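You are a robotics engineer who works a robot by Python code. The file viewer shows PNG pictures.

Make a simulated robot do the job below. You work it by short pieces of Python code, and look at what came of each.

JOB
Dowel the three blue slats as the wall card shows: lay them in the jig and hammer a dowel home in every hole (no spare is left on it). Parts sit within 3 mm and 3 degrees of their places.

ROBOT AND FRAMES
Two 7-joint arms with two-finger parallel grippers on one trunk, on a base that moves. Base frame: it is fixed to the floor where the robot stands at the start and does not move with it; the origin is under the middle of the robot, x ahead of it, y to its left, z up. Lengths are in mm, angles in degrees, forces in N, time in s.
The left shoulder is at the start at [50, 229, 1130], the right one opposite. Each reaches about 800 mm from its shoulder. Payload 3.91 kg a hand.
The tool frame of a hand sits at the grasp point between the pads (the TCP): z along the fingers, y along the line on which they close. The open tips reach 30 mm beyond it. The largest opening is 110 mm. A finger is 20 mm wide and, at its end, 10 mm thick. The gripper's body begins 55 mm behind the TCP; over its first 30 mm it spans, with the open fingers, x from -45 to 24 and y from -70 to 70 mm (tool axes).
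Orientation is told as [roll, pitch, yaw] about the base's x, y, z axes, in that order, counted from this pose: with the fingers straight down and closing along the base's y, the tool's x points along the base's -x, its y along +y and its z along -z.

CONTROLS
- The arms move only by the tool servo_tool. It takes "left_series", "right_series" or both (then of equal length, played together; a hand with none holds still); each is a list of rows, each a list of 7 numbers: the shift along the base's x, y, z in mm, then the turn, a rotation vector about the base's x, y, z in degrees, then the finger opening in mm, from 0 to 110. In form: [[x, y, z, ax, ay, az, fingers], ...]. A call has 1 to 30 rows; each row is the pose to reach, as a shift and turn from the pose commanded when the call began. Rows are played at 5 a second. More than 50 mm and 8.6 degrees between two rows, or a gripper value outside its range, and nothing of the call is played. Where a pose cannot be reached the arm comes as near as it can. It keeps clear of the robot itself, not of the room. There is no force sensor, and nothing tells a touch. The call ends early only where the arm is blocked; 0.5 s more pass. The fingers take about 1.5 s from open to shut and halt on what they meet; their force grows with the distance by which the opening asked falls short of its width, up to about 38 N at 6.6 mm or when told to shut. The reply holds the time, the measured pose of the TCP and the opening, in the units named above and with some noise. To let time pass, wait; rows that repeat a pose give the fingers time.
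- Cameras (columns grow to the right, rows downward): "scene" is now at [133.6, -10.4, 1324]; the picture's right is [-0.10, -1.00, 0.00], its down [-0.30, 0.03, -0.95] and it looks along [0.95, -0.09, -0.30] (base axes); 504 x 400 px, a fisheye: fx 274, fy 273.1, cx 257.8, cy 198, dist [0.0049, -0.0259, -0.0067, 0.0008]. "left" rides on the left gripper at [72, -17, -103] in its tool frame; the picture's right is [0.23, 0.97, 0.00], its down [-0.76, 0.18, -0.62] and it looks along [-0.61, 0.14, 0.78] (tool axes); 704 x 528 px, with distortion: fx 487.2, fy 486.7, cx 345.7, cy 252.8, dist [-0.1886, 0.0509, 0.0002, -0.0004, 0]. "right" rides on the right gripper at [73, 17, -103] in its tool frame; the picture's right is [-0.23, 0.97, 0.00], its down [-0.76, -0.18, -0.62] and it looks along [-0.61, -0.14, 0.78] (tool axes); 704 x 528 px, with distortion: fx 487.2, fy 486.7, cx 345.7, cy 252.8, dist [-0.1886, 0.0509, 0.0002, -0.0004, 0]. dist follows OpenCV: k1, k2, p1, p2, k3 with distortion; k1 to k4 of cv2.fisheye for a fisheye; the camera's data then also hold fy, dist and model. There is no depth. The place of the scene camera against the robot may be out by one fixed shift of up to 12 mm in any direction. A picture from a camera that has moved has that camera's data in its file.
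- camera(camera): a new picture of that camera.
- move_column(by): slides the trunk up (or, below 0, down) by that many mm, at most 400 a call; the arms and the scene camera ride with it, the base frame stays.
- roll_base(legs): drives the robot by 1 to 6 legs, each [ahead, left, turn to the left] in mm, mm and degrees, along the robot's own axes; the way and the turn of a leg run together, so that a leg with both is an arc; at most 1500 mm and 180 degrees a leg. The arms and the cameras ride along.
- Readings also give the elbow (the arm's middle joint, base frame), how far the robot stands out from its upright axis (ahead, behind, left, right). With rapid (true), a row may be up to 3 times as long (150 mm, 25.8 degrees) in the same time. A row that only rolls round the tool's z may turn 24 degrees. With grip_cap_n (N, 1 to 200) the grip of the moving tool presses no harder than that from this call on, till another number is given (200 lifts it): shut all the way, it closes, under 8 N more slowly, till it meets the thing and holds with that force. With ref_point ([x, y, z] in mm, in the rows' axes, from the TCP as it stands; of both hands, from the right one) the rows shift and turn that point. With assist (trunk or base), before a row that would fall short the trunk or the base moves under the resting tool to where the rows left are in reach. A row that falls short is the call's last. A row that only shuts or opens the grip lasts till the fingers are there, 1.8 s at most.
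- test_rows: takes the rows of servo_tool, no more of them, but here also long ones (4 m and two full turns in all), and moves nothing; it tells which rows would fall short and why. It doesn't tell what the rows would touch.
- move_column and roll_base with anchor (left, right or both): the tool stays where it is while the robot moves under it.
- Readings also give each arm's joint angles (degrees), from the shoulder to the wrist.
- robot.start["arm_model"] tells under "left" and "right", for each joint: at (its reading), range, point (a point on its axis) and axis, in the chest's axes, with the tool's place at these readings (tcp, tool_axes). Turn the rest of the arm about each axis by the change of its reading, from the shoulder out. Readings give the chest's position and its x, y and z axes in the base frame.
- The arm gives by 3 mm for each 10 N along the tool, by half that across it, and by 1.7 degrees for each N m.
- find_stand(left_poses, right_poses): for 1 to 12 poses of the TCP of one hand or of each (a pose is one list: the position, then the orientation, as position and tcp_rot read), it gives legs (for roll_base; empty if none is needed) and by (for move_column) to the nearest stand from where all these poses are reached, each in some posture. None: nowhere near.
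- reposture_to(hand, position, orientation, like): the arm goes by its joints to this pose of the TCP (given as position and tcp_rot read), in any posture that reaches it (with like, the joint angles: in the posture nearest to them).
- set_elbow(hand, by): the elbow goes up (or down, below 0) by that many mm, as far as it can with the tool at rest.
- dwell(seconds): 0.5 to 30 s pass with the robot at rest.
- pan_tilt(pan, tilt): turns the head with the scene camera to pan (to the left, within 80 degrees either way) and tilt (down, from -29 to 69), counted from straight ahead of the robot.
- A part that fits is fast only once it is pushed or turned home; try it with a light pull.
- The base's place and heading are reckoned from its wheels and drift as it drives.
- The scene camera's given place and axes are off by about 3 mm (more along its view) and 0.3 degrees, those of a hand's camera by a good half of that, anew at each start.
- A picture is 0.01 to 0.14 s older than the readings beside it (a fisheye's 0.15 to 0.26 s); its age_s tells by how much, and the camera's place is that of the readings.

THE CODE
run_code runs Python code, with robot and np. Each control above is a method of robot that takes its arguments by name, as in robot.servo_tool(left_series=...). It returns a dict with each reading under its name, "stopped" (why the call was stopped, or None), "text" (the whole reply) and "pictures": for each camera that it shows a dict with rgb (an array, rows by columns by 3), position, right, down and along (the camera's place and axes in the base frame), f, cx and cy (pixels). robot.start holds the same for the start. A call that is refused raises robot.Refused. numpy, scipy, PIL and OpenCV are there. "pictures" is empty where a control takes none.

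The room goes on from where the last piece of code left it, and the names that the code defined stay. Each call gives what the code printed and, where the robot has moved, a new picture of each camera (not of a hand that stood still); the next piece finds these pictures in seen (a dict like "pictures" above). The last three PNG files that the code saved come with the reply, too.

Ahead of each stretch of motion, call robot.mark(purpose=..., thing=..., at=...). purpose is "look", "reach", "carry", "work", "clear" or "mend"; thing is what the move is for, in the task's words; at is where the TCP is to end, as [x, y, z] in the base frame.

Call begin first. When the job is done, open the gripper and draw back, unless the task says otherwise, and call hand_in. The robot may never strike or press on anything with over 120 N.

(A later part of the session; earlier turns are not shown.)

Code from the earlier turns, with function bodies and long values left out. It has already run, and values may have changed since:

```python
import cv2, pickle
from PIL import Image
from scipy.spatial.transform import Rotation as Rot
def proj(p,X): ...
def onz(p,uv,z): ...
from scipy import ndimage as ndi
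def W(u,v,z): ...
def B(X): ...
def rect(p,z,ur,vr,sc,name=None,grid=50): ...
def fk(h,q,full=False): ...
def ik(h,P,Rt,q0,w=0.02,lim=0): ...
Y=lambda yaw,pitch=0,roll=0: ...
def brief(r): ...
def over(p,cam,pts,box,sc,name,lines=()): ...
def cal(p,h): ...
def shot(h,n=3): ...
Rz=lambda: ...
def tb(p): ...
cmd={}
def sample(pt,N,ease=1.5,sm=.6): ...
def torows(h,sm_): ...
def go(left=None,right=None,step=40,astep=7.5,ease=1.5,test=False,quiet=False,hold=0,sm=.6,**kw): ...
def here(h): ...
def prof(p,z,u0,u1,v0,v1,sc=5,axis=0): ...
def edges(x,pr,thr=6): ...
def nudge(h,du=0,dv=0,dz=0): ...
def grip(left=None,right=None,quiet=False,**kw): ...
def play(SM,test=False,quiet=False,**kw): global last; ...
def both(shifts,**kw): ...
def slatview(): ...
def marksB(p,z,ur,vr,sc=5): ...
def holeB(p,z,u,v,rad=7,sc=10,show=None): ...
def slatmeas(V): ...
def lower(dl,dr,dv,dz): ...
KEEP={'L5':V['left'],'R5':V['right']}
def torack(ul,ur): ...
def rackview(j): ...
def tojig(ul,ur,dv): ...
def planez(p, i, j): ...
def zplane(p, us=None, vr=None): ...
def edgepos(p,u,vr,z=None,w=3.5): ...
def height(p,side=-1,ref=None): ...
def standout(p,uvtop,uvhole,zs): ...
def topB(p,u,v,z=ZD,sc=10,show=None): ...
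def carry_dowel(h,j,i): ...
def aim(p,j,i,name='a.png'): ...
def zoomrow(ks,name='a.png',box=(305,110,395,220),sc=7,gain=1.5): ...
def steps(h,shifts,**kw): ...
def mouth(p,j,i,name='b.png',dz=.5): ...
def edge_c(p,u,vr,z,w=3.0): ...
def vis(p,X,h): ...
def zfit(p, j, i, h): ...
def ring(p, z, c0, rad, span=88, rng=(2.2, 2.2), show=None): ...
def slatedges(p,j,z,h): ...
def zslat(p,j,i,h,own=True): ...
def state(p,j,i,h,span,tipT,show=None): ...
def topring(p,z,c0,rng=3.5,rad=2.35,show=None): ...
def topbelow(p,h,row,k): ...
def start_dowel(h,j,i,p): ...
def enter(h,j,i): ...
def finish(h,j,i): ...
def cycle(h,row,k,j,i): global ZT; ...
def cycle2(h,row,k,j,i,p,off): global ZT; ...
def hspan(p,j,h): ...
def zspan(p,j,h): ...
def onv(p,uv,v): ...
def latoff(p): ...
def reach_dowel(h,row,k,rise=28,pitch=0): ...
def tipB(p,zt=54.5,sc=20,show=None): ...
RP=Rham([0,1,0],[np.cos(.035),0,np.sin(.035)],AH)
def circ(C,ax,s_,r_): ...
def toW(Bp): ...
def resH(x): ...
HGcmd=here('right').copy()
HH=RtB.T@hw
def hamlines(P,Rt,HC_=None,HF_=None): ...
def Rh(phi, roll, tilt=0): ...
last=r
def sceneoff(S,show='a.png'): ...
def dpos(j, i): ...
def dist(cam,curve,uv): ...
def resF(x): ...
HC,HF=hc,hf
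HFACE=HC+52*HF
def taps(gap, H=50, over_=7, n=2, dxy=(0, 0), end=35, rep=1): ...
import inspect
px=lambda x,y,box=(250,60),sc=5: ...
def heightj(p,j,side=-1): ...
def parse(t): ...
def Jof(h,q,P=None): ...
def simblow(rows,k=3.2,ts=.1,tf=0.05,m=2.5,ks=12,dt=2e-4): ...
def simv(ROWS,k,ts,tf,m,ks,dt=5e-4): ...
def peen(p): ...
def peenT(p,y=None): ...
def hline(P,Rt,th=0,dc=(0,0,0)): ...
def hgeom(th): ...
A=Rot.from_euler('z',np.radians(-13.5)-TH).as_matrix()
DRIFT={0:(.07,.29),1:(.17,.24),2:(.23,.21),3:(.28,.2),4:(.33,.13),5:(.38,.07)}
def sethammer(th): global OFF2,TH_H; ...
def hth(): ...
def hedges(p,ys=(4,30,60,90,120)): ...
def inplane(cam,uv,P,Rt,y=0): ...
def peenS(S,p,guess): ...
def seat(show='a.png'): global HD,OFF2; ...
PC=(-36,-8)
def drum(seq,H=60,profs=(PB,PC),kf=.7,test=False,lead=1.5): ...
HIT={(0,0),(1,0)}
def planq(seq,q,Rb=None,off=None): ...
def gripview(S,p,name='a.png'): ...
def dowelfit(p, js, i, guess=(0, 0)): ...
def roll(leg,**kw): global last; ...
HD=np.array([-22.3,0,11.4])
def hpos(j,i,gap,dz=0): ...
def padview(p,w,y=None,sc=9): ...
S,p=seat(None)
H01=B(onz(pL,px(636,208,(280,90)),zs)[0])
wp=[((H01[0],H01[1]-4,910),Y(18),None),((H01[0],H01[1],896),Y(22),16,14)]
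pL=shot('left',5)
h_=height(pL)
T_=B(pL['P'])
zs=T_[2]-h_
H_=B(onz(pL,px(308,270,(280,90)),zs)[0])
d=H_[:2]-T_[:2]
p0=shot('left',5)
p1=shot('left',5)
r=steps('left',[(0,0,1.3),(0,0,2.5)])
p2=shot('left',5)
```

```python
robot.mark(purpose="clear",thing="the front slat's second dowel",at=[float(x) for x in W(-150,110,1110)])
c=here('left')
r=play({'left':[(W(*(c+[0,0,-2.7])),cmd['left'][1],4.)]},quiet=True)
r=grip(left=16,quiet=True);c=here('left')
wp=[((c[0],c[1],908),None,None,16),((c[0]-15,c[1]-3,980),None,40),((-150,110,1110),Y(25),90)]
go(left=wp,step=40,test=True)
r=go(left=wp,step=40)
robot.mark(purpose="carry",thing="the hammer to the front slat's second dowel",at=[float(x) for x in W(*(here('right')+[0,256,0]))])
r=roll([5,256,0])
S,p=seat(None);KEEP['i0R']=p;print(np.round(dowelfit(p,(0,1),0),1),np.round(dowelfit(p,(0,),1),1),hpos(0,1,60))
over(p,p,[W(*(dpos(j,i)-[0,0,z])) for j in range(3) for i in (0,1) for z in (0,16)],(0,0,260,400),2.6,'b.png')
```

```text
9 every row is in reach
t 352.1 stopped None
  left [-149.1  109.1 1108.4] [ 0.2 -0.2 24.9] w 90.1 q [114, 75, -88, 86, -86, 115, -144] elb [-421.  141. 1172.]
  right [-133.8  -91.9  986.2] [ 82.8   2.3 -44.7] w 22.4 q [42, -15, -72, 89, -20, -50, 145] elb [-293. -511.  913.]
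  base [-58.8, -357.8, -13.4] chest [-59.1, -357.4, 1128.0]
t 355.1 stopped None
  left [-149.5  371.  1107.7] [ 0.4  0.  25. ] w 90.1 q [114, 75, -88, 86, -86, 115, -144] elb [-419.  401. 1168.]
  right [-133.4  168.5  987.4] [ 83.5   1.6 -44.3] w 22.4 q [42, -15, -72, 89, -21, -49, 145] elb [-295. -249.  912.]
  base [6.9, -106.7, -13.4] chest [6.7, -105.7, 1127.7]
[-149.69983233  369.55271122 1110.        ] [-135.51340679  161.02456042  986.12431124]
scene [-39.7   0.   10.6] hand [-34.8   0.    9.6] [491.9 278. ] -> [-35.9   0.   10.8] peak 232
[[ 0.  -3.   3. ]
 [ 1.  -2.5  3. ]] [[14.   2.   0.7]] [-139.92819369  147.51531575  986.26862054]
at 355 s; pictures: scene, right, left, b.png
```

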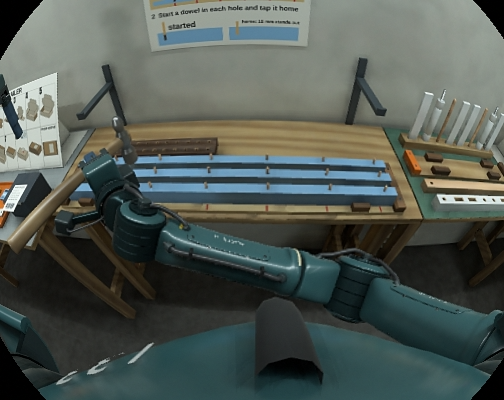

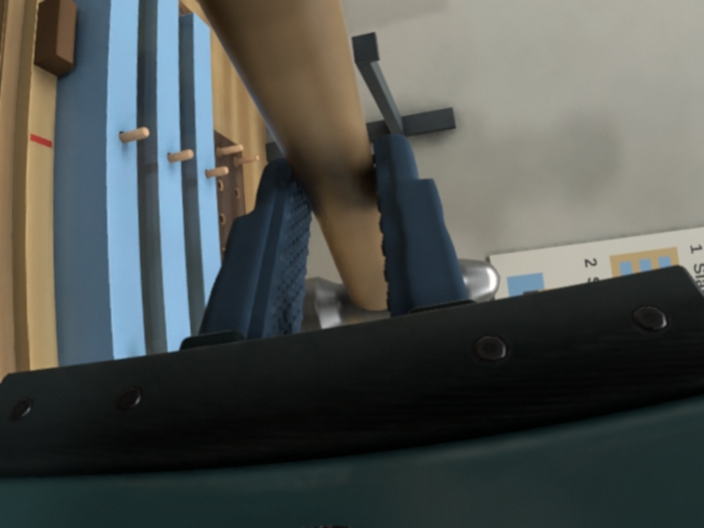

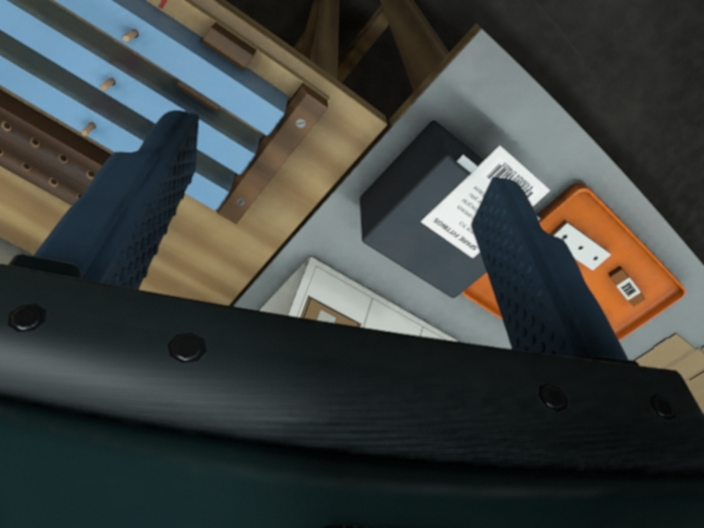

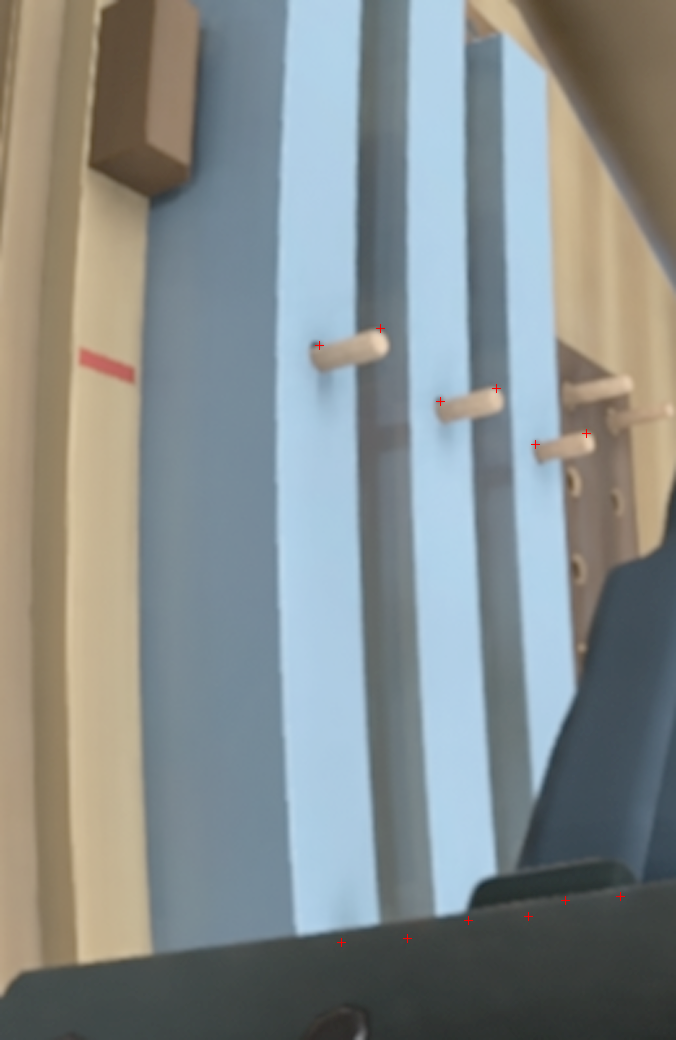

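```python
c=here('right');m=B(p['P']);print(c,m)
cmd['right'][0]=W(m[0]-.5,m[1]-1.0,c[2])
DS=np.array([.5,-2.5,0]);DRIFT[1]=DRIFT[0]
robot.mark(purpose="work",thing="hammer the front slat's second dowel home",at=[float(x) for x in W(*hpos(0,1,60))])
r=drum([(0,1,(PC,))],lead=.5)
S,p=seat(None);KEEP['i1R']=p;gripview(S,p)
Image.fromarray(np.hstack([padview(KEEP[k],22.4,sc=6) for k in ('i0R','i1R')])).save('b.png')
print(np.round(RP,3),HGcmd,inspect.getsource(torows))
```

```text
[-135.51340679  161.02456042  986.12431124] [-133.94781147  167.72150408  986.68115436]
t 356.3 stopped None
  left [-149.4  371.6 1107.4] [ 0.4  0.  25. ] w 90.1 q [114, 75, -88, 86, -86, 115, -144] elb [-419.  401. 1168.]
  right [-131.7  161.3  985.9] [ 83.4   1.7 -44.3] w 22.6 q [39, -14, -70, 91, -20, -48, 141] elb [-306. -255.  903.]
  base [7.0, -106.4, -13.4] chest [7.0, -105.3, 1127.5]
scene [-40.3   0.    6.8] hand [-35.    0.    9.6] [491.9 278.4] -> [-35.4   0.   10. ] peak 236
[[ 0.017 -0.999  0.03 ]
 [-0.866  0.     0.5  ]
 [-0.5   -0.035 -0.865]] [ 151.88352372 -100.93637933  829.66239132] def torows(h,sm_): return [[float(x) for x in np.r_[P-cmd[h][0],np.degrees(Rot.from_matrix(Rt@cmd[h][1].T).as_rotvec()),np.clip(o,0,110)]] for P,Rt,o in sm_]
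at 356 s; pictures: scene, right, a.png, b.png
```

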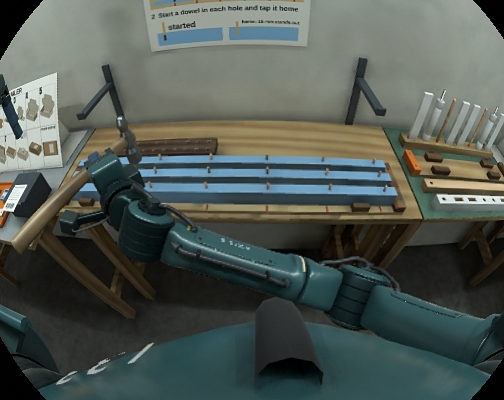

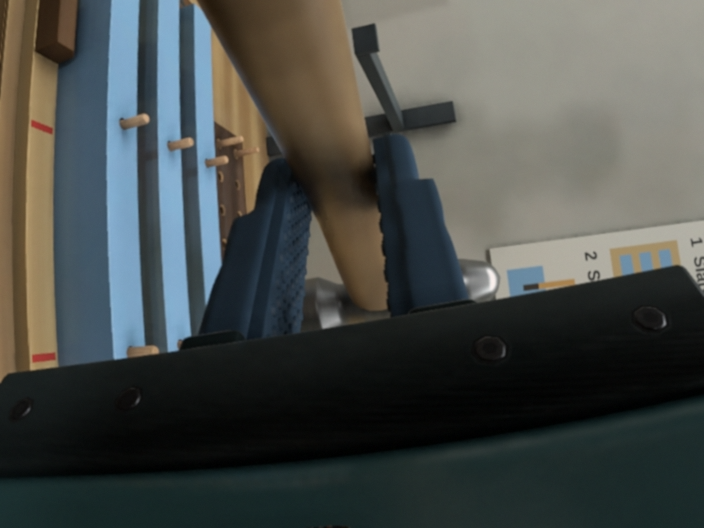

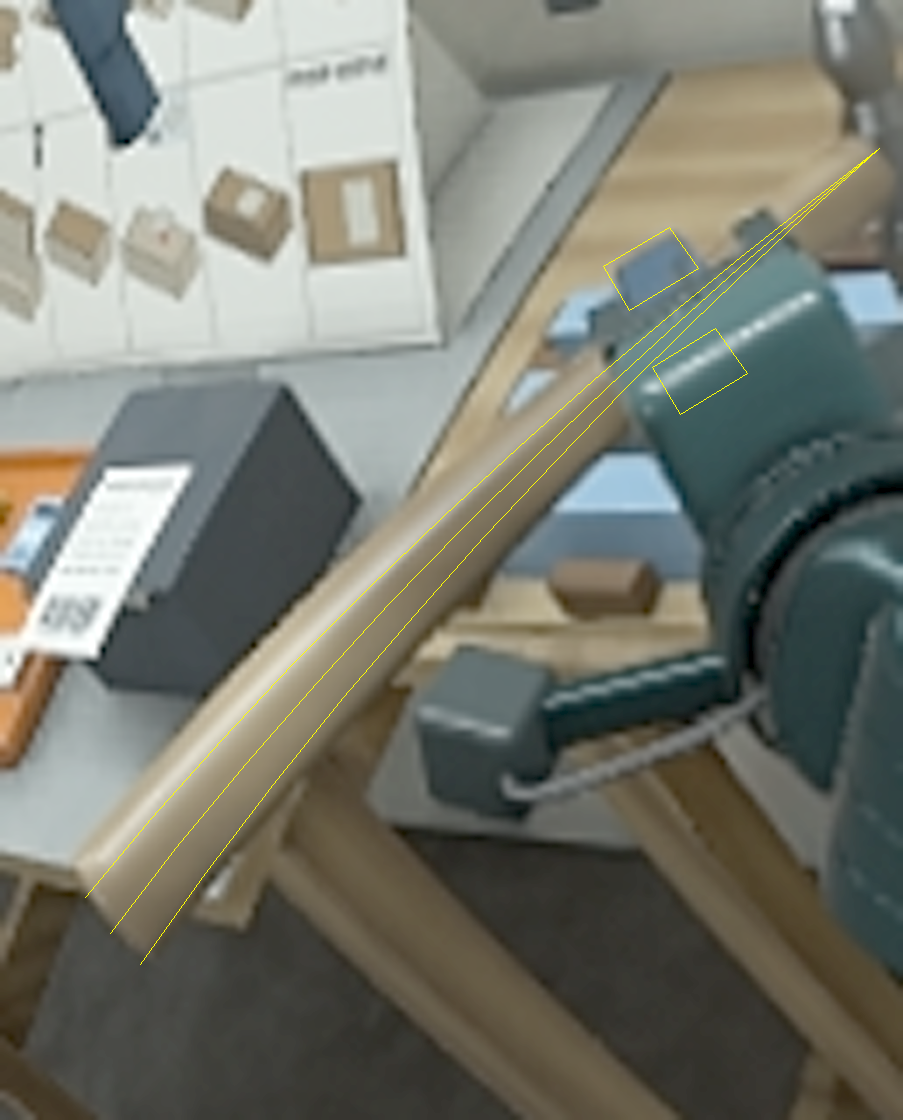

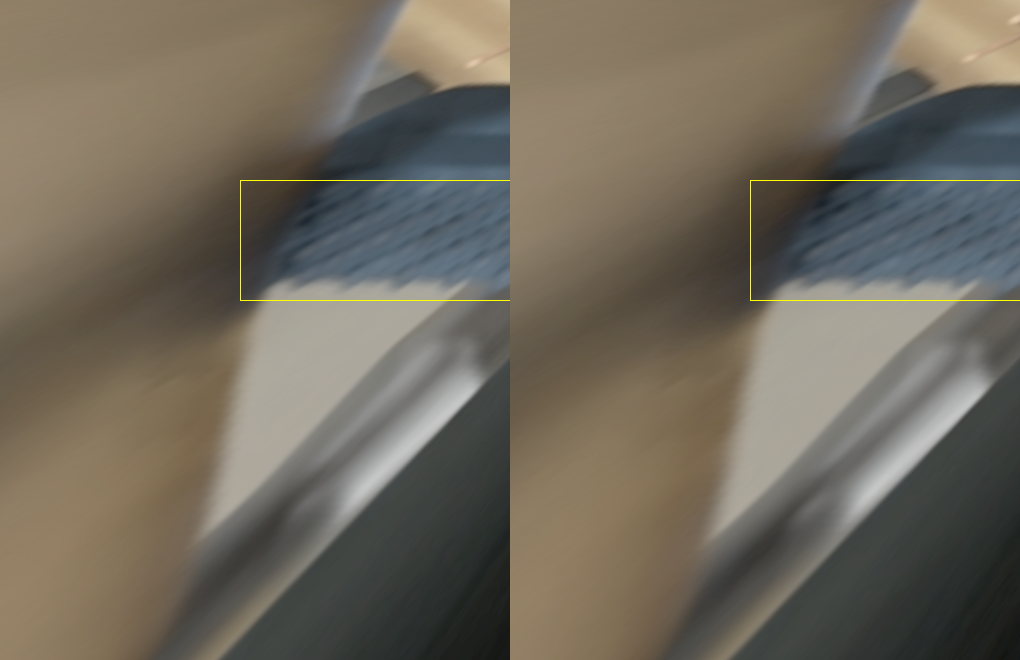

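```python
print('dowel',np.round(B(onz(p,np.array([[129.,352.]]),846.5)),1),'face at touch',np.round(B(p['P']+p['Rt']@(HFACE+HD))-np.r_[np.array(DRIFT[1])*.7*60,60],1))
HC0,HH0,HFACE0=HC.copy(),HH.copy(),HFACE.copy()
HCn=HC+HD;g=np.array([0,0,22.5]);HHn=(HCn-g)*[1,0,1];HHn/=np.linalg.norm(HHn)
def Rn(phi,roll,tilt=0):
    global HH
    HH=HHn
    try: return Rh(phi,roll,tilt)
    finally: HH=HH0
Rb0=Rz().T@cmd['right'][1];hd=Rb0@HHn;phi0=np.degrees(np.arctan2(hd[1],hd[0]));print(phi0,hd,np.degrees(Rot.from_matrix(Rn(phi0,90,7)@Rb0.T).magnitude()))
C0=here('right')+Rb0@HCn;print('head',C0)
def turnwp(C1,n=8):
    wp=[]
    for s_ in np.linspace(0,1,n+1)[1:]:
        Rb=Rn(phi0+(90-phi0)*s_,90*(1-s_),7*(1-s_));C=C0+(np.array(C1)-C0)*s_;wp.append((C-Rb@HCn,Rb,None))
    return wp
def report(wp,q,stand):
    for P_,Rb,_ in wp:
        Pt=A.T@(P_-stand);Rt=A.T@Rb;P0_,R0x=fk('right',q);rv=Rot.from_matrix(Rt@R0x.T).as_rotvec()
        for t in np.linspace(0,1,4)[1:]: q,e=ik('right',P0_+(Pt-P0_)*t,Rot.from_rotvec(rv*t).as_matrix()@R0x,q,lim=2)
        pts={'tail':HCn-294*HHn,'face':HCn+52*HF,'cam':np.array([73,17,-103.]),'b1':np.array([-45,-56,-55.])}
        print(np.round(P_),np.round(q).astype(int),'e%.1f'%e,{k:np.round(P_+Rb@v).astype(int).tolist() for k,v in pts.items()},'elb',np.round(A@fk('right',q,True)[2][3]+stand))
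    return q
stand=B(np.array(last['chest position']));print(stand)
wp=turnwp((12,-45,975));q=report(wp,np.array(last['right_joint angles']),stand)
RL=Rn(90,0,0);print(np.round(RL,3))
q=report([(np.array([152,-45,z])-RL@HCn,RL,None) for z in (975,900,810)],q,stand+[145,0,0])
go(right=wp,step=40,astep=7,test=True)
```

```text
dowel [[-49.6 130.3 846.5]] face at touch [-49.2 130.7 866.3]
-21.516605919240398 [ 0.92829926 -0.36597763 -0.06573316] 0.11514460928873353
head [-43.056871   145.88799242 977.88697784]
[-549.7937391  -122.81667005 1127.5       ]
[-128.  116.  990.] [ 54   0 -72 100  13 -47 127] e0.0 {'tail': [-326, 165, 1000], 'face': [-39, 107, 928], 'cam': [-241, 74, 1033], 'b1': [-121, 33, 954]} elb [-243. -325.  949.]
[-117.   73.  993.] [ 69  11 -78 101  47 -40 107] e0.0 {'tail': [-322, 74, 996], 'face': [-27, 74, 931], 'cam': [-218, 13, 1044], 'b1': [-90, -12, 972]} elb [-206. -384. 1020.]
[-103.   31.  994.] [ 76  16 -78  97  80 -44  72] e0.0 {'tail': [-301, -17, 993], 'face': [-11, 45, 936], 'cam': [-189, -42, 1053], 'b1': [-55, -46, 990]} elb [-199. -412. 1057.]
[-85.  -9. 996.] [ 78  17 -74  89  96 -58  44] e0.0 {'tail': [-265, -105, 989], 'face': [7, 19, 942], 'cam': [-158, -92, 1060], 'b1': [-20, -71, 1007]} elb [-198. -418. 1070.]
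[-64. -45. 996.] [ 81  17 -74  82 102 -71  23] e0.0 {'tail': [-214, -184, 985], 'face': [25, -2, 949], 'cam': [-124, -136, 1064], 'b1': [12, -88, 1024]} elb [-195. -416. 1086.]
[-41. -79. 997.] [ 84  16 -74  75 102 -79   3] e0.0 {'tail': [-150, -251, 981], 'face': [42, -19, 957], 'cam': [-88, -176, 1066], 'b1': [37, -98, 1039]} elb [-192. -414. 1101.]
[ -17. -109.  996.] [ 86  17 -75  71 100 -83 -18] e0.0 {'tail': [-77, -304, 978], 'face': [55, -32, 966], 'cam': [-50, -211, 1065], 'b1': [55, -107, 1052]} elb [-192. -416. 1111.]
[   9. -136.  996.] [ 87  18 -75  69  97 -84 -38] e0.0 {'tail': [2, -339, 975], 'face': [64, -43, 975], 'cam': [-11, -243, 1062], 'b1': [66, -116, 1063]} elb [-194. -424. 1114.]
[[-0.038 -0.999  0.   ]
 [-0.919  0.     0.394]
 [-0.394  0.015 -0.918]]
[ 149. -136.  996.] [ 86  19 -75  70  97 -83 -37] e0.0 {'tail': [142, -339, 975], 'face': [204, -43, 975], 'cam': [129, -243, 1062], 'b1': [206, -116, 1063]} elb [ -50. -428. 1114.]
[ 149. -136.  921.] [ 80  19 -78  71  93 -77 -39] e0.0 {'tail': [142, -339, 900], 'face': [204, -43, 900], 'cam': [129, -243, 987], 'b1': [206, -116, 988]} elb [ -54. -430. 1077.]
[ 149. -136.  831.] [ 72  18 -81  66  90 -69 -44] e0.0 {'tail': [142, -339, 810], 'face': [204, -43, 810], 'cam': [129, -243, 897], 'b1': [206, -116, 898]} elb [ -62. -421. 1035.]
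22 every row is in reach
at 356 s; pictures: scene
```

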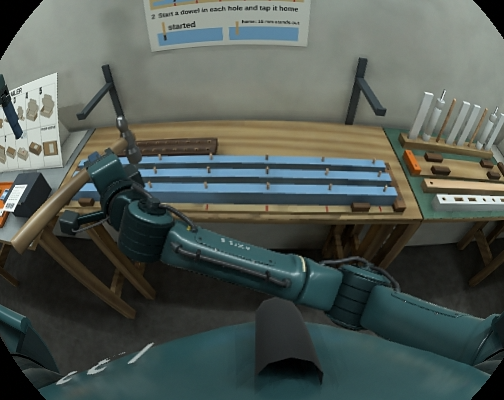

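```python
robot.mark(purpose="carry",thing="the hammer back to its place on the bench",at=[float(x) for x in W(*(np.array([152,-45,808])-RL@HCn))])
r=go(right=wp,step=40,astep=7)
S=shot('scene',5);p=shot('right',5);KEEP['j0R']=p;KEEP['j0S']=S
def hamall(P,Rt,th=0):
    R_=Rot.from_rotvec([0,np.radians(th),0]).as_matrix();c=g+R_@(HCn-g);hh=R_@HHn
    return hamlines(P,Rt,c)+[np.array([P+Rt@(c-hh*s_) for s_ in np.linspace(0,294,12)])]
c=proj(S,np.array([p['P']]))[0].astype(int)
over(S,S,[],(max(0,c[0]-70),c[1]-70,min(504,c[0]+130),c[1]+60),6,'a.png',hamall(p['P'],p['Rt']));print(peen(p))
```

```text
t 361.1 stopped None
  left [-149.3  371.5 1107.4] [ 0.4  0.  24.9] w 90.1 q [114, 75, -88, 86, -86, 116, -144] elb [-415.  404. 1171.]
  right [  12.  -131.5  995.2] [  0.7 -22.8  88.3] w 22.3 q [89, 18, -80, 68, 100, -81, -38] elb [-191. -422. 1123.]
  base [7.0, -106.4, -13.4] chest [7.5, -105.7, 1126.3]
[479.43055556 223.38425926]
at 361 s; pictures: scene, right, a.png
```

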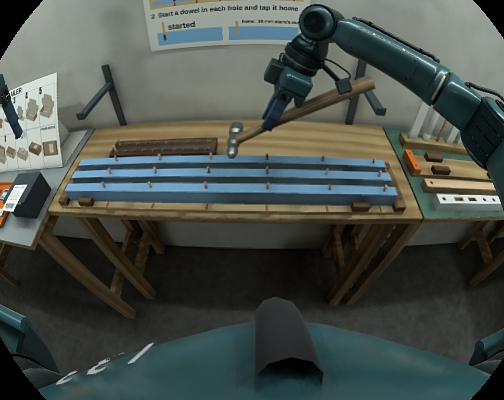

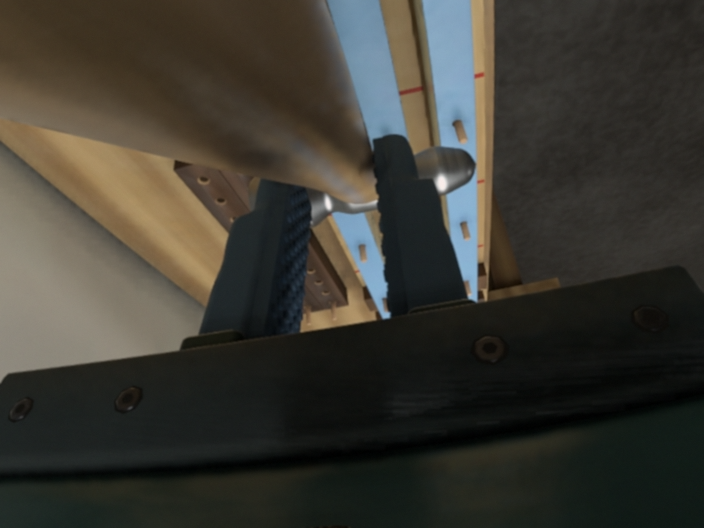

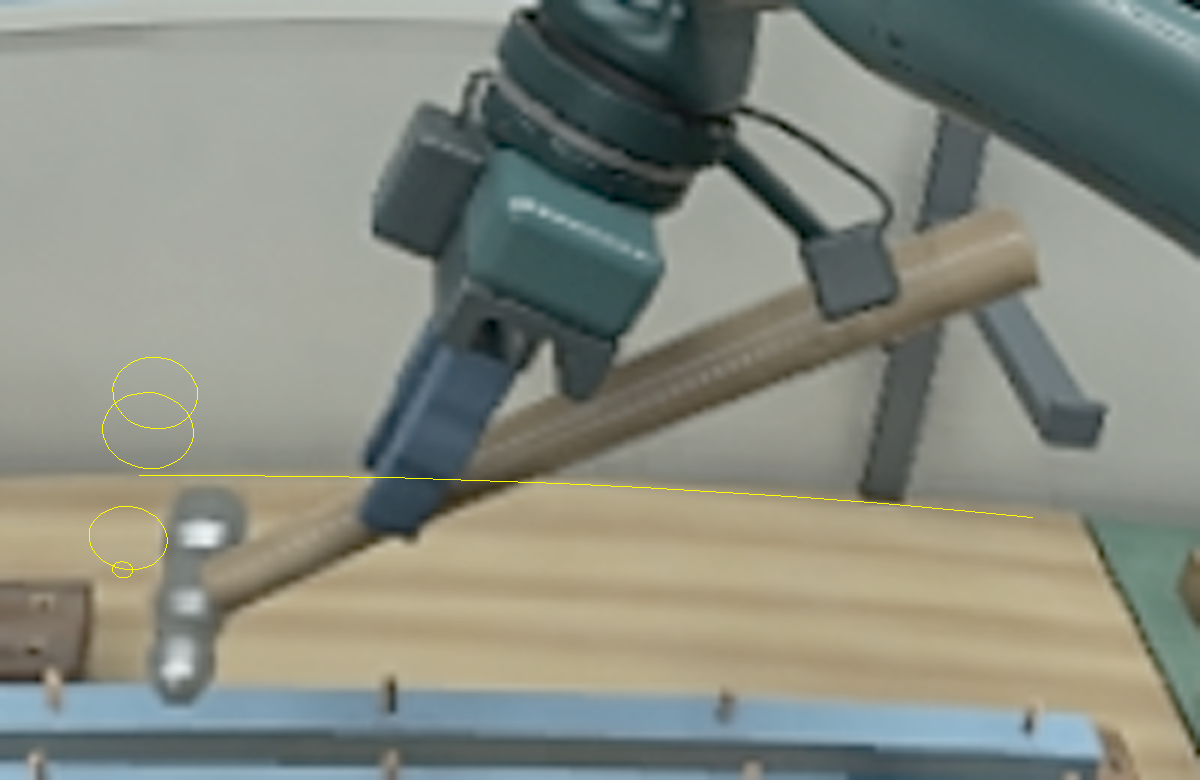

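```python
x0,y0=max(0,c[0]-70),c[1]-70;f=lambda x,y:[x0+(x+.5)/6-.5,y0+(y+.5)/6-.5]
hc=inplane(S,f(188,590),p['P'],p['Rt']);tl=inplane(S,f(1025,247),p['P'],p['Rt'])
a_=np.degrees(np.arctan2(hc[2]-tl[2],tl[0]-hc[0]));print(hc,tl,np.linalg.norm(hc-tl),a_,'x at z=20',hc[0]+(hc[2]-20)/np.tan(np.radians(a_)))
print(np.round(B(p['P']+p['Rt']@hc)),np.round(B(p['P']+p['Rt']@tl)))
print(inplane(p,[472,166],p['P'],p['Rt'],50.5))
p2=shot('right',5);print(np.abs(p2['rgb'].astype(int)-p['rgb']).mean())
Image.fromarray((255*(p['rgb']/255.)**.6).astype(np.uint8)).save('b.png')
```

```text
[-45.04003655   0.          92.1268219 ] [ 1.32107430e+02 -5.68434189e-14 -1.40715063e+02] 292.5689122629462 52.73591047119926 x at z=20 9.834471079266734
[ 10. -55. 928.] [   7. -309. 1074.]
[-41.55079292  50.5         90.30471474]
0.5248140137167125
at 361 s; pictures: b.png
```

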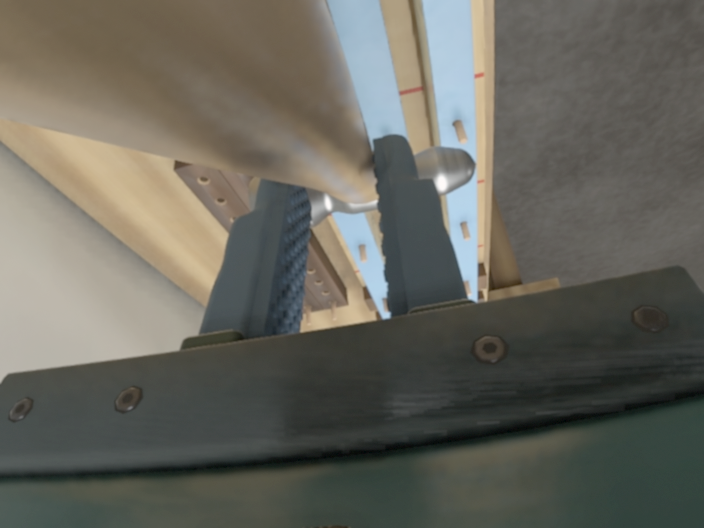

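```python
r=roll([140,-3,0])
S=shot('scene',5);p=shot('right',5);KEEP['j1R']=p;KEEP['j1S']=S
print(np.abs(p['rgb'][130:200,400:480].astype(int)-KEEP['j0R']['rgb'][130:200,400:480]).mean(),B(p['P']),here('right'))
HCd=np.array([-44.3,-.5,91.2]);HHd=np.array([-np.cos(np.radians(52.7)),0,np.sin(np.radians(52.7))])
def hamat(P,Rt,c,hh): return hamlines(P,Rt,c)+[np.array([P+Rt@(c-hh*s_) for s_ in np.linspace(0,294,12)])]
old=[np.array([W(152,v,807) for v in np.linspace(-45,-339,10)]),np.array([W(u,-45,809) for u in (101,204)])]
over(S,S,[],(150,20,450,220),4.5,'a.png',hamat(p['P'],p['Rt'],HCd,HHd)+old)
```

```text
t 362.7 stopped None
  left [  -7.8  372.8 1107.6] [ 0.4  0.  25. ] w 90.1 q [114, 75, -88, 86, -86, 116, -144] elb [-275.  401. 1167.]
  right [ 153.4 -132.6  994.2] [  1.  -22.7  88.1] w 22.3 q [89, 18, -80, 68, 100, -81, -38] elb [ -50. -421. 1128.]
  base [142.6, -140.0, -13.4] chest [144.7, -142.3, 1126.5]
[ -10.00883411  371.20952025 1110.        ] [ 148.37438498 -133.85463305  995.67141735]
34.954702380952384 [ 152.46113725 -133.625034    995.98822112] [ 148.37438498 -133.85463305  995.67141735]
at 363 s; pictures: scene, right, left, a.png
```

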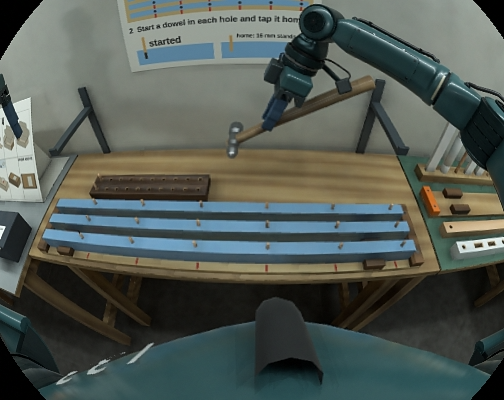

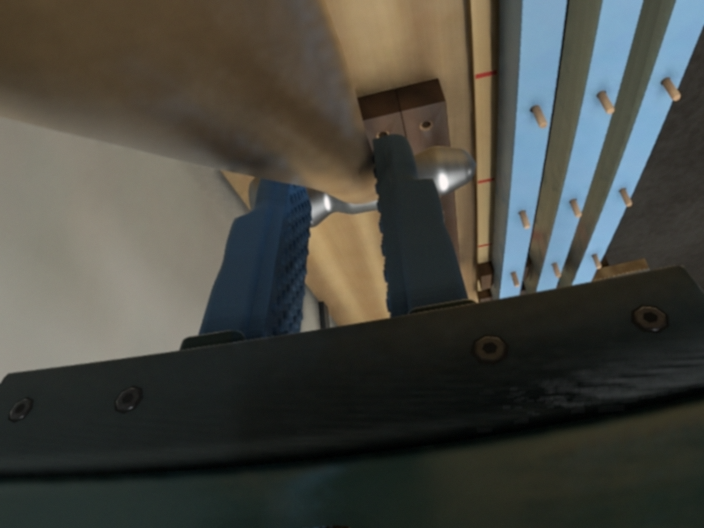

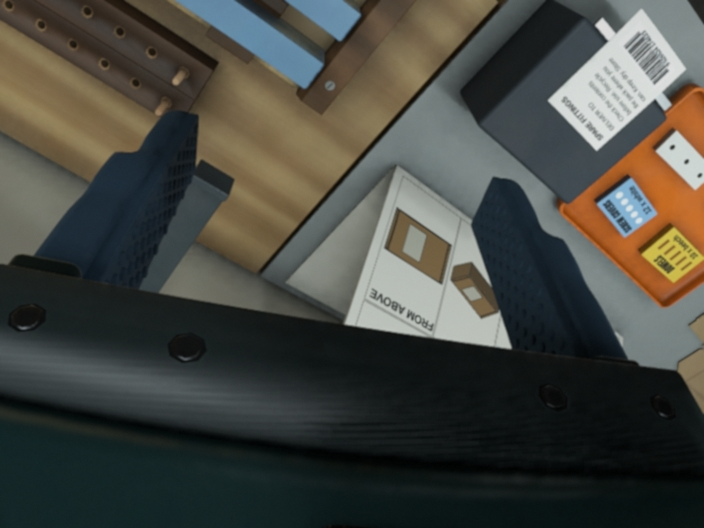

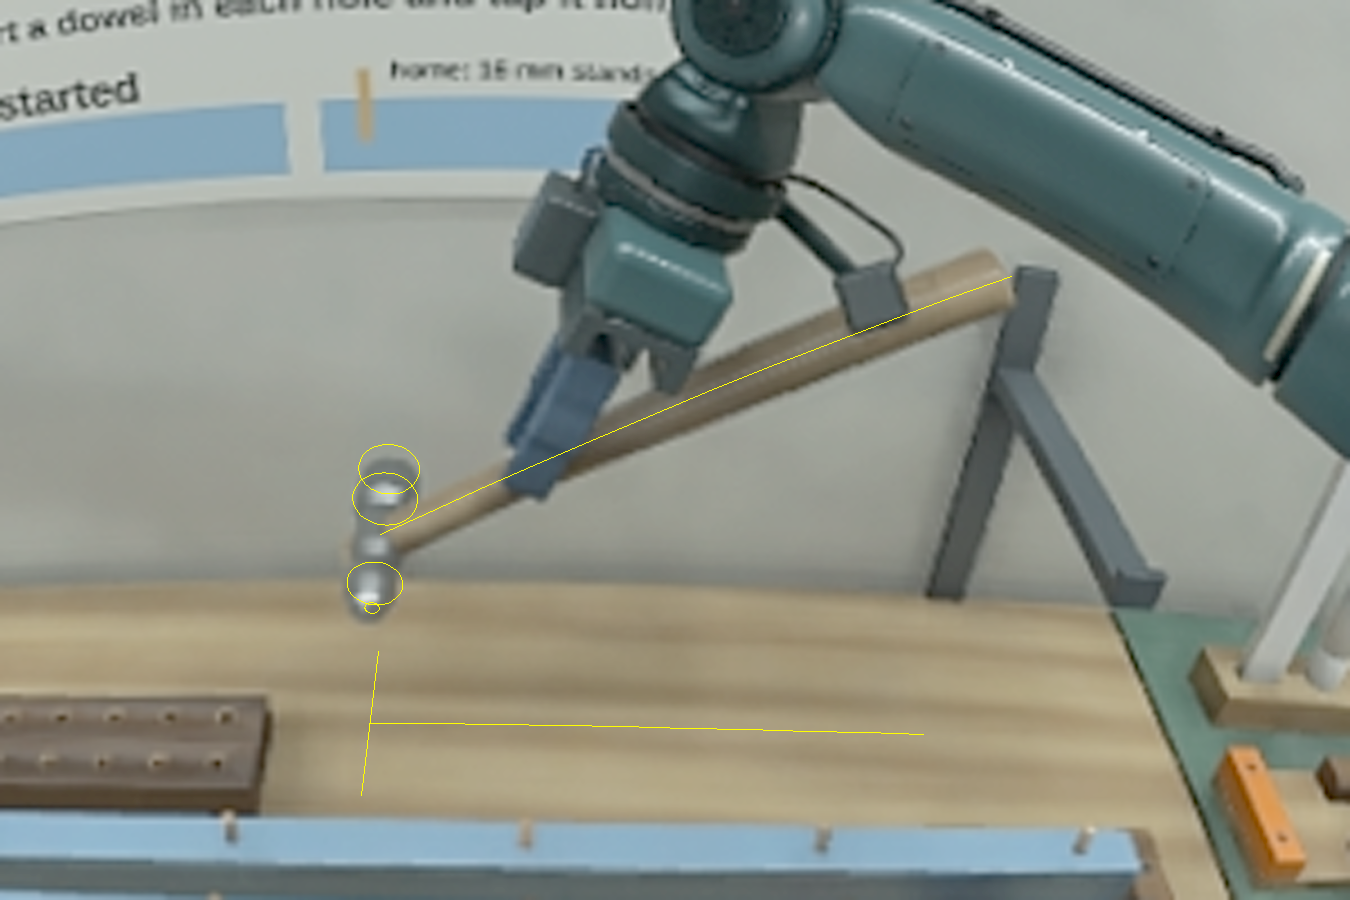

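```python
m=B(p['P']);c=here('right');cmd['right'][0]=W(m[0],m[1],c[2])
Rb=Rz().T@p['Rt'];gp=np.array([10,0,20.]);Lp=np.linalg.norm(HCd-gp);d0=Rb@(gp-HCd)/Lp;a0=np.degrees(np.arcsin(d0[2]));hz=d0*[1,1,0]/np.linalg.norm(d0[:2]);print(Lp,a0,hz)
HEAD=np.array([153,-45,809.5])
arc=lambda a: HEAD+Lp*(hz*np.cos(np.radians(a))+np.array([0,0,np.sin(np.radians(a))]))-Rb@gp
wp=[(arc(a0)+[0,0,25],None,None,28),(arc(a0),None,None,14),(arc(20),None,None,11),(arc(9),None,None,11)]
print(np.round([w[0] for w in wp],1),arc(-.6))
go(right=wp,test=True)
r=go(right=wp)
S=shot('scene',5);p=shot('right',5);KEEP['j2R']=p
pv=p['P']+p['Rt']@gp
over(S,S,[pv],(190,100,400,210),6.5,'a.png',old+[np.array([W(*HEAD),pv,W(*HEAD)+(pv-W(*HEAD))*294/Lp])])
```

```text
89.54429071694075 30.010736631491525 [-0.02162533 -0.99976615  0.        ]
[[ 151.7 -121.   901.6]
 [ 151.7 -121.   876.6]
 [ 151.6 -127.6  862.4]
 [ 151.5 -131.9  845.8]] [ 151.45281281 -133.0045549   830.86829106]
10 every row is in reach
t 365.0 stopped None
  left [  -8.2  371.  1108.7] [ 0.4 -0.1 25. ] w 90.1 q [114, 75, -88, 86, -86, 115, -144] elb [-277.  403. 1170.]
  right [ 152.4 -133.1  844.7] [  0.6 -23.6  88.4] w 22.4 q [75, 18, -84, 65, 93, -68, -44] elb [ -58. -418. 1052.]
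  base [145.7, -140.0, -13.2] chest [144.3, -142.0, 1127.2]
at 365 s; pictures: scene, right, a.png
```

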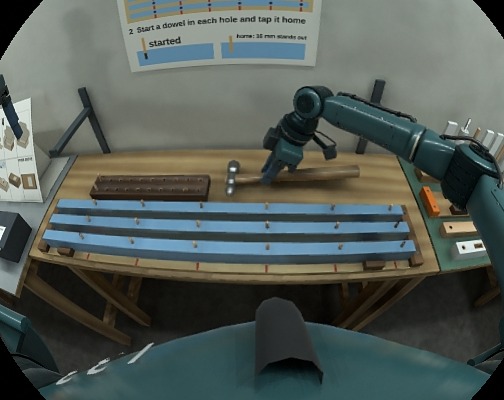

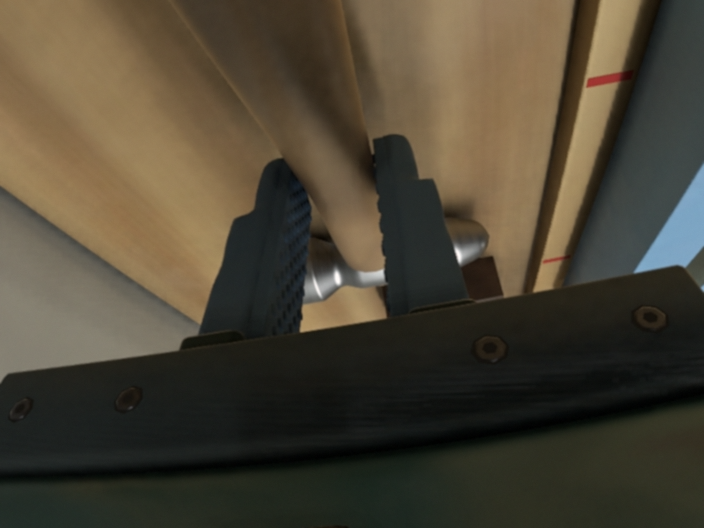

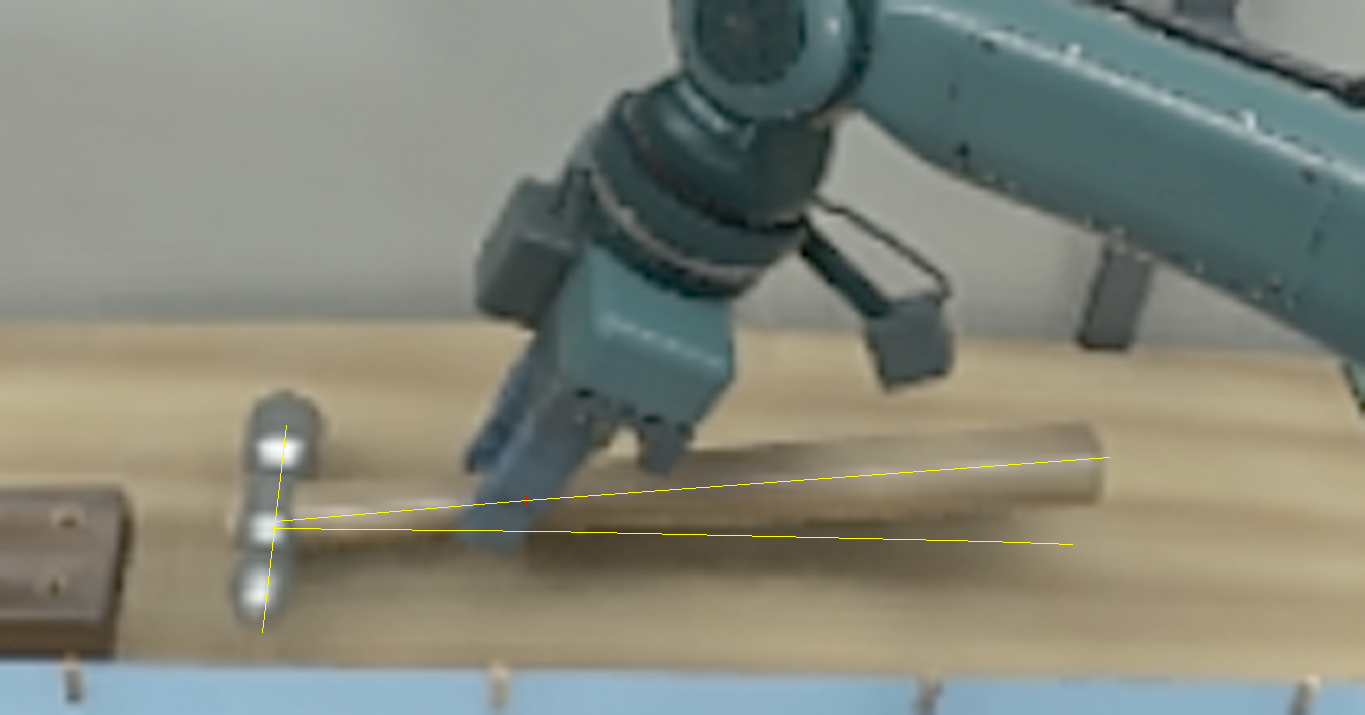

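```python
r=go(right=[(arc(0.)+[0,0,.4],None,None,8)],quiet=True)
S=shot('scene',4);p=shot('right',3);print(B(p['P']))
over(S,S,[p['P']+p['Rt']@gp],(190,100,400,210),6.5,'b.png',old)
robot.mark(purpose="clear",thing="the hammer, laid back",at=[float(x) for x in W(-20,-400,1110)])
r=grip(right=40,quiet=True)
c=here('right');up=-(Rb@np.array([0,0,1.]))
wp=[(c+up*45,None,None,18),(c+[-20,-60,130],Y(70,-15),60),((-20,-400,1110),Y(25,0),95)]
t_=go(right=wp,test=True)
assert 'every row' in t_['text']
r=go(right=wp)
S=shot('scene',8);KEEP['endS']=S
over(S,S,[],(20,120,450,290),3.2,'a.png',old)
```

```text
[ 150.96280837 -133.83264172  833.6607699 ]
14 every row is in reach
t 371.2 stopped None
  left [  -7.9  371.2 1108.6] [ 0.4 -0.1 25. ] w 90.1 q [114, 74, -88, 86, -86, 116, -144] elb [-277.  402. 1169.]
  right [ -21.  -398.2 1108.3] [-0.2  0.4 24.4] w 94.9 q [112, 62, -83, 111, 110, -111, 30] elb [-198. -613. 1187.]
  base [145.7, -140.0, -13.2] chest [145.2, -142.0, 1125.5]
at 371 s; pictures: scene, right, b.png, a.png
```

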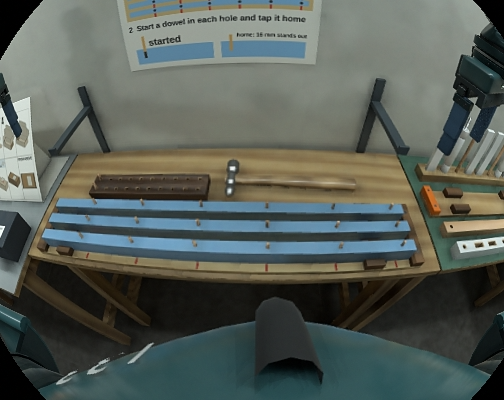

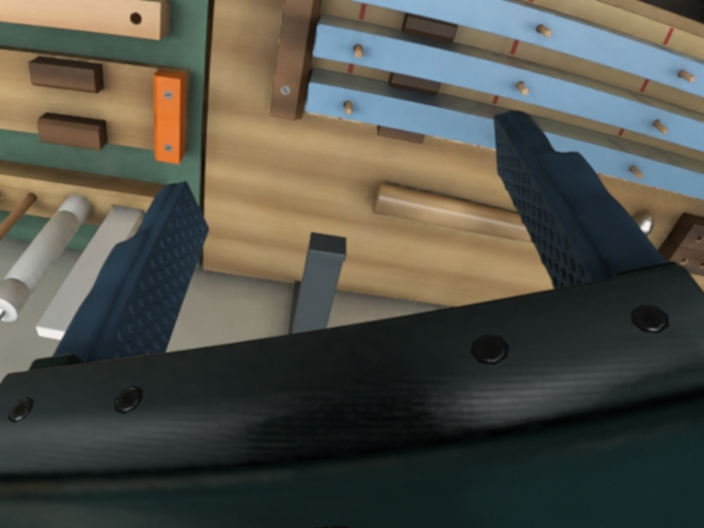

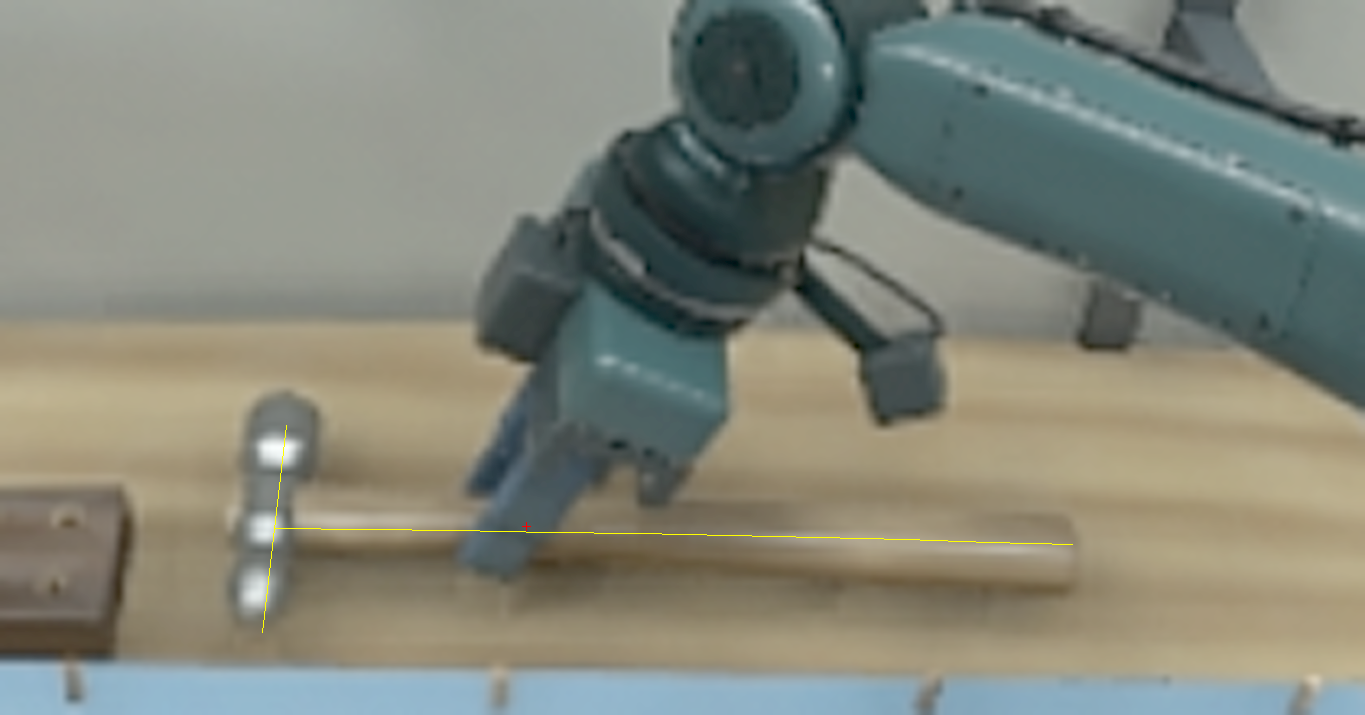

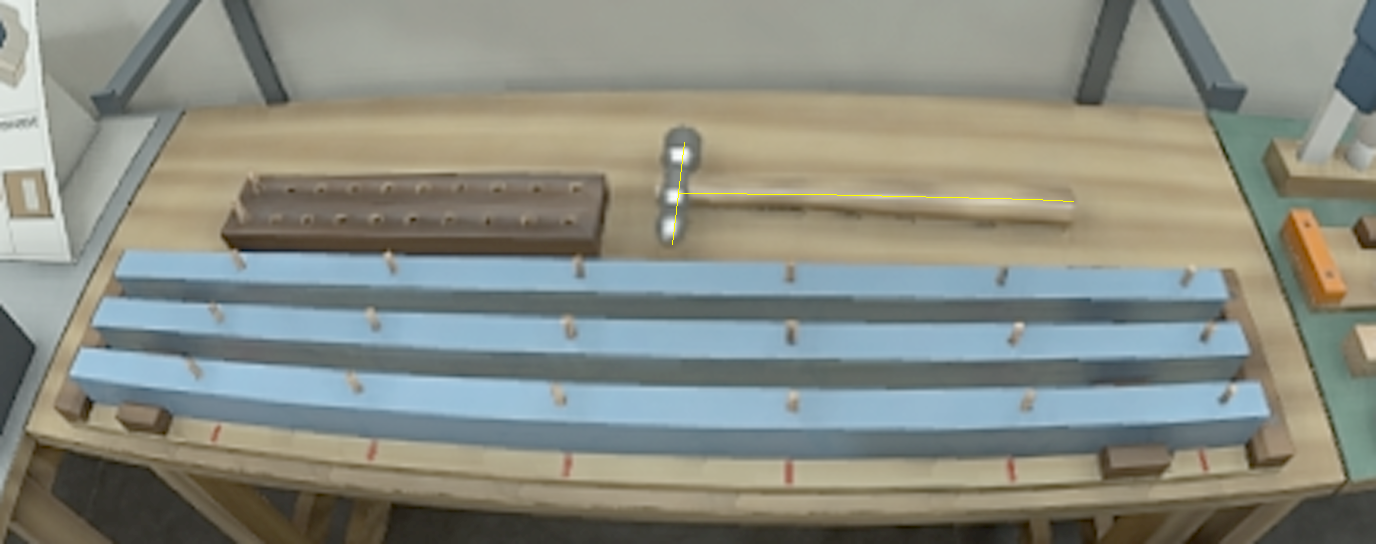

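```python
pR=shot('right',8);KEEP['endR']=pR
a=rect(pR,806.5,(-90,90),(-430,-230),4,grid=0);b=rect(pR,846.5,(-90,90),(-430,-230),4,grid=0)
im=pR['rgb'].astype(float);red=(im[...,0]>im[...,1]*1.6)&(im[...,0]>90)&(im[...,1]<im[...,2]*1.25);lab,n=ndi.label(red)
M=[np.array(ndi.center_of_mass(lab==k))[::-1] for k in range(1,n+1) if 8<(lab==k).sum()<200]
print('marks',np.round(B(onz(pR,np.array(M),806.5))[:,:2],1).tolist())
def fitdowel(p,j,i,rng=8,zs=846.5):
    # base and top of a dowel from its orange silhouette, as ground offsets and height
    im=p['rgb'].astype(float);o=(im[...,0]-im[...,2])/(im.sum(2)/3+25);D=dpos(j,i)
    gu,gv=np.meshgrid(np.arange(-rng,rng,.25),np.arange(-rng,rng,.25),indexing='ij');os_=ndi.gaussian_filter(o,1.2)
    def val(z):
        uv=proj(p,W(D[0]+gu.ravel(),D[1]+gv.ravel(),np.full(gu.size,z)));return ndi.map_coordinates(os_,[uv[:,1],uv[:,0]],order=1,mode='nearest')
    sc=sum(val(zs+z) for z in (0,2,5,8,11,14,16));k=np.argmax(sc);return np.round([D[0]+gu.ravel()[k],D[1]+gv.ravel()[k]],1)
pts=[]
for j,i in ((1,5),(2,5),(0,4),(1,4),(0,3),(1,3),(2,3)):
    f_=fitdowel(pR,j,i);print((j,i),f_);pts+=[W(*f_,846.5),W(*f_,862.5)]
over(pR,pR,pts,(290,0,704,200),3.4,'a.png')
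Image.fromarray(np.hstack([a,b])).save('b.png')
```

```text
marks [[-23.5, -385.8], [-72.1, -125.9], [-24.1, -256.8], [23.8, -385.7], [-25.0, -125.8], [23.2, -256.5]]
(1, 5) [  -4. -386.]
(2, 5) [  40.  -384.6]
(0, 4) [ -50.  -257.8]
(1, 4) [  -4.5 -257.7]
(0, 3) [ -50.6 -127.2]
(1, 3) [  -4.5 -126. ]
(2, 3) [  39.7 -125.6]
at 371 s; pictures: a.png, b.png
```

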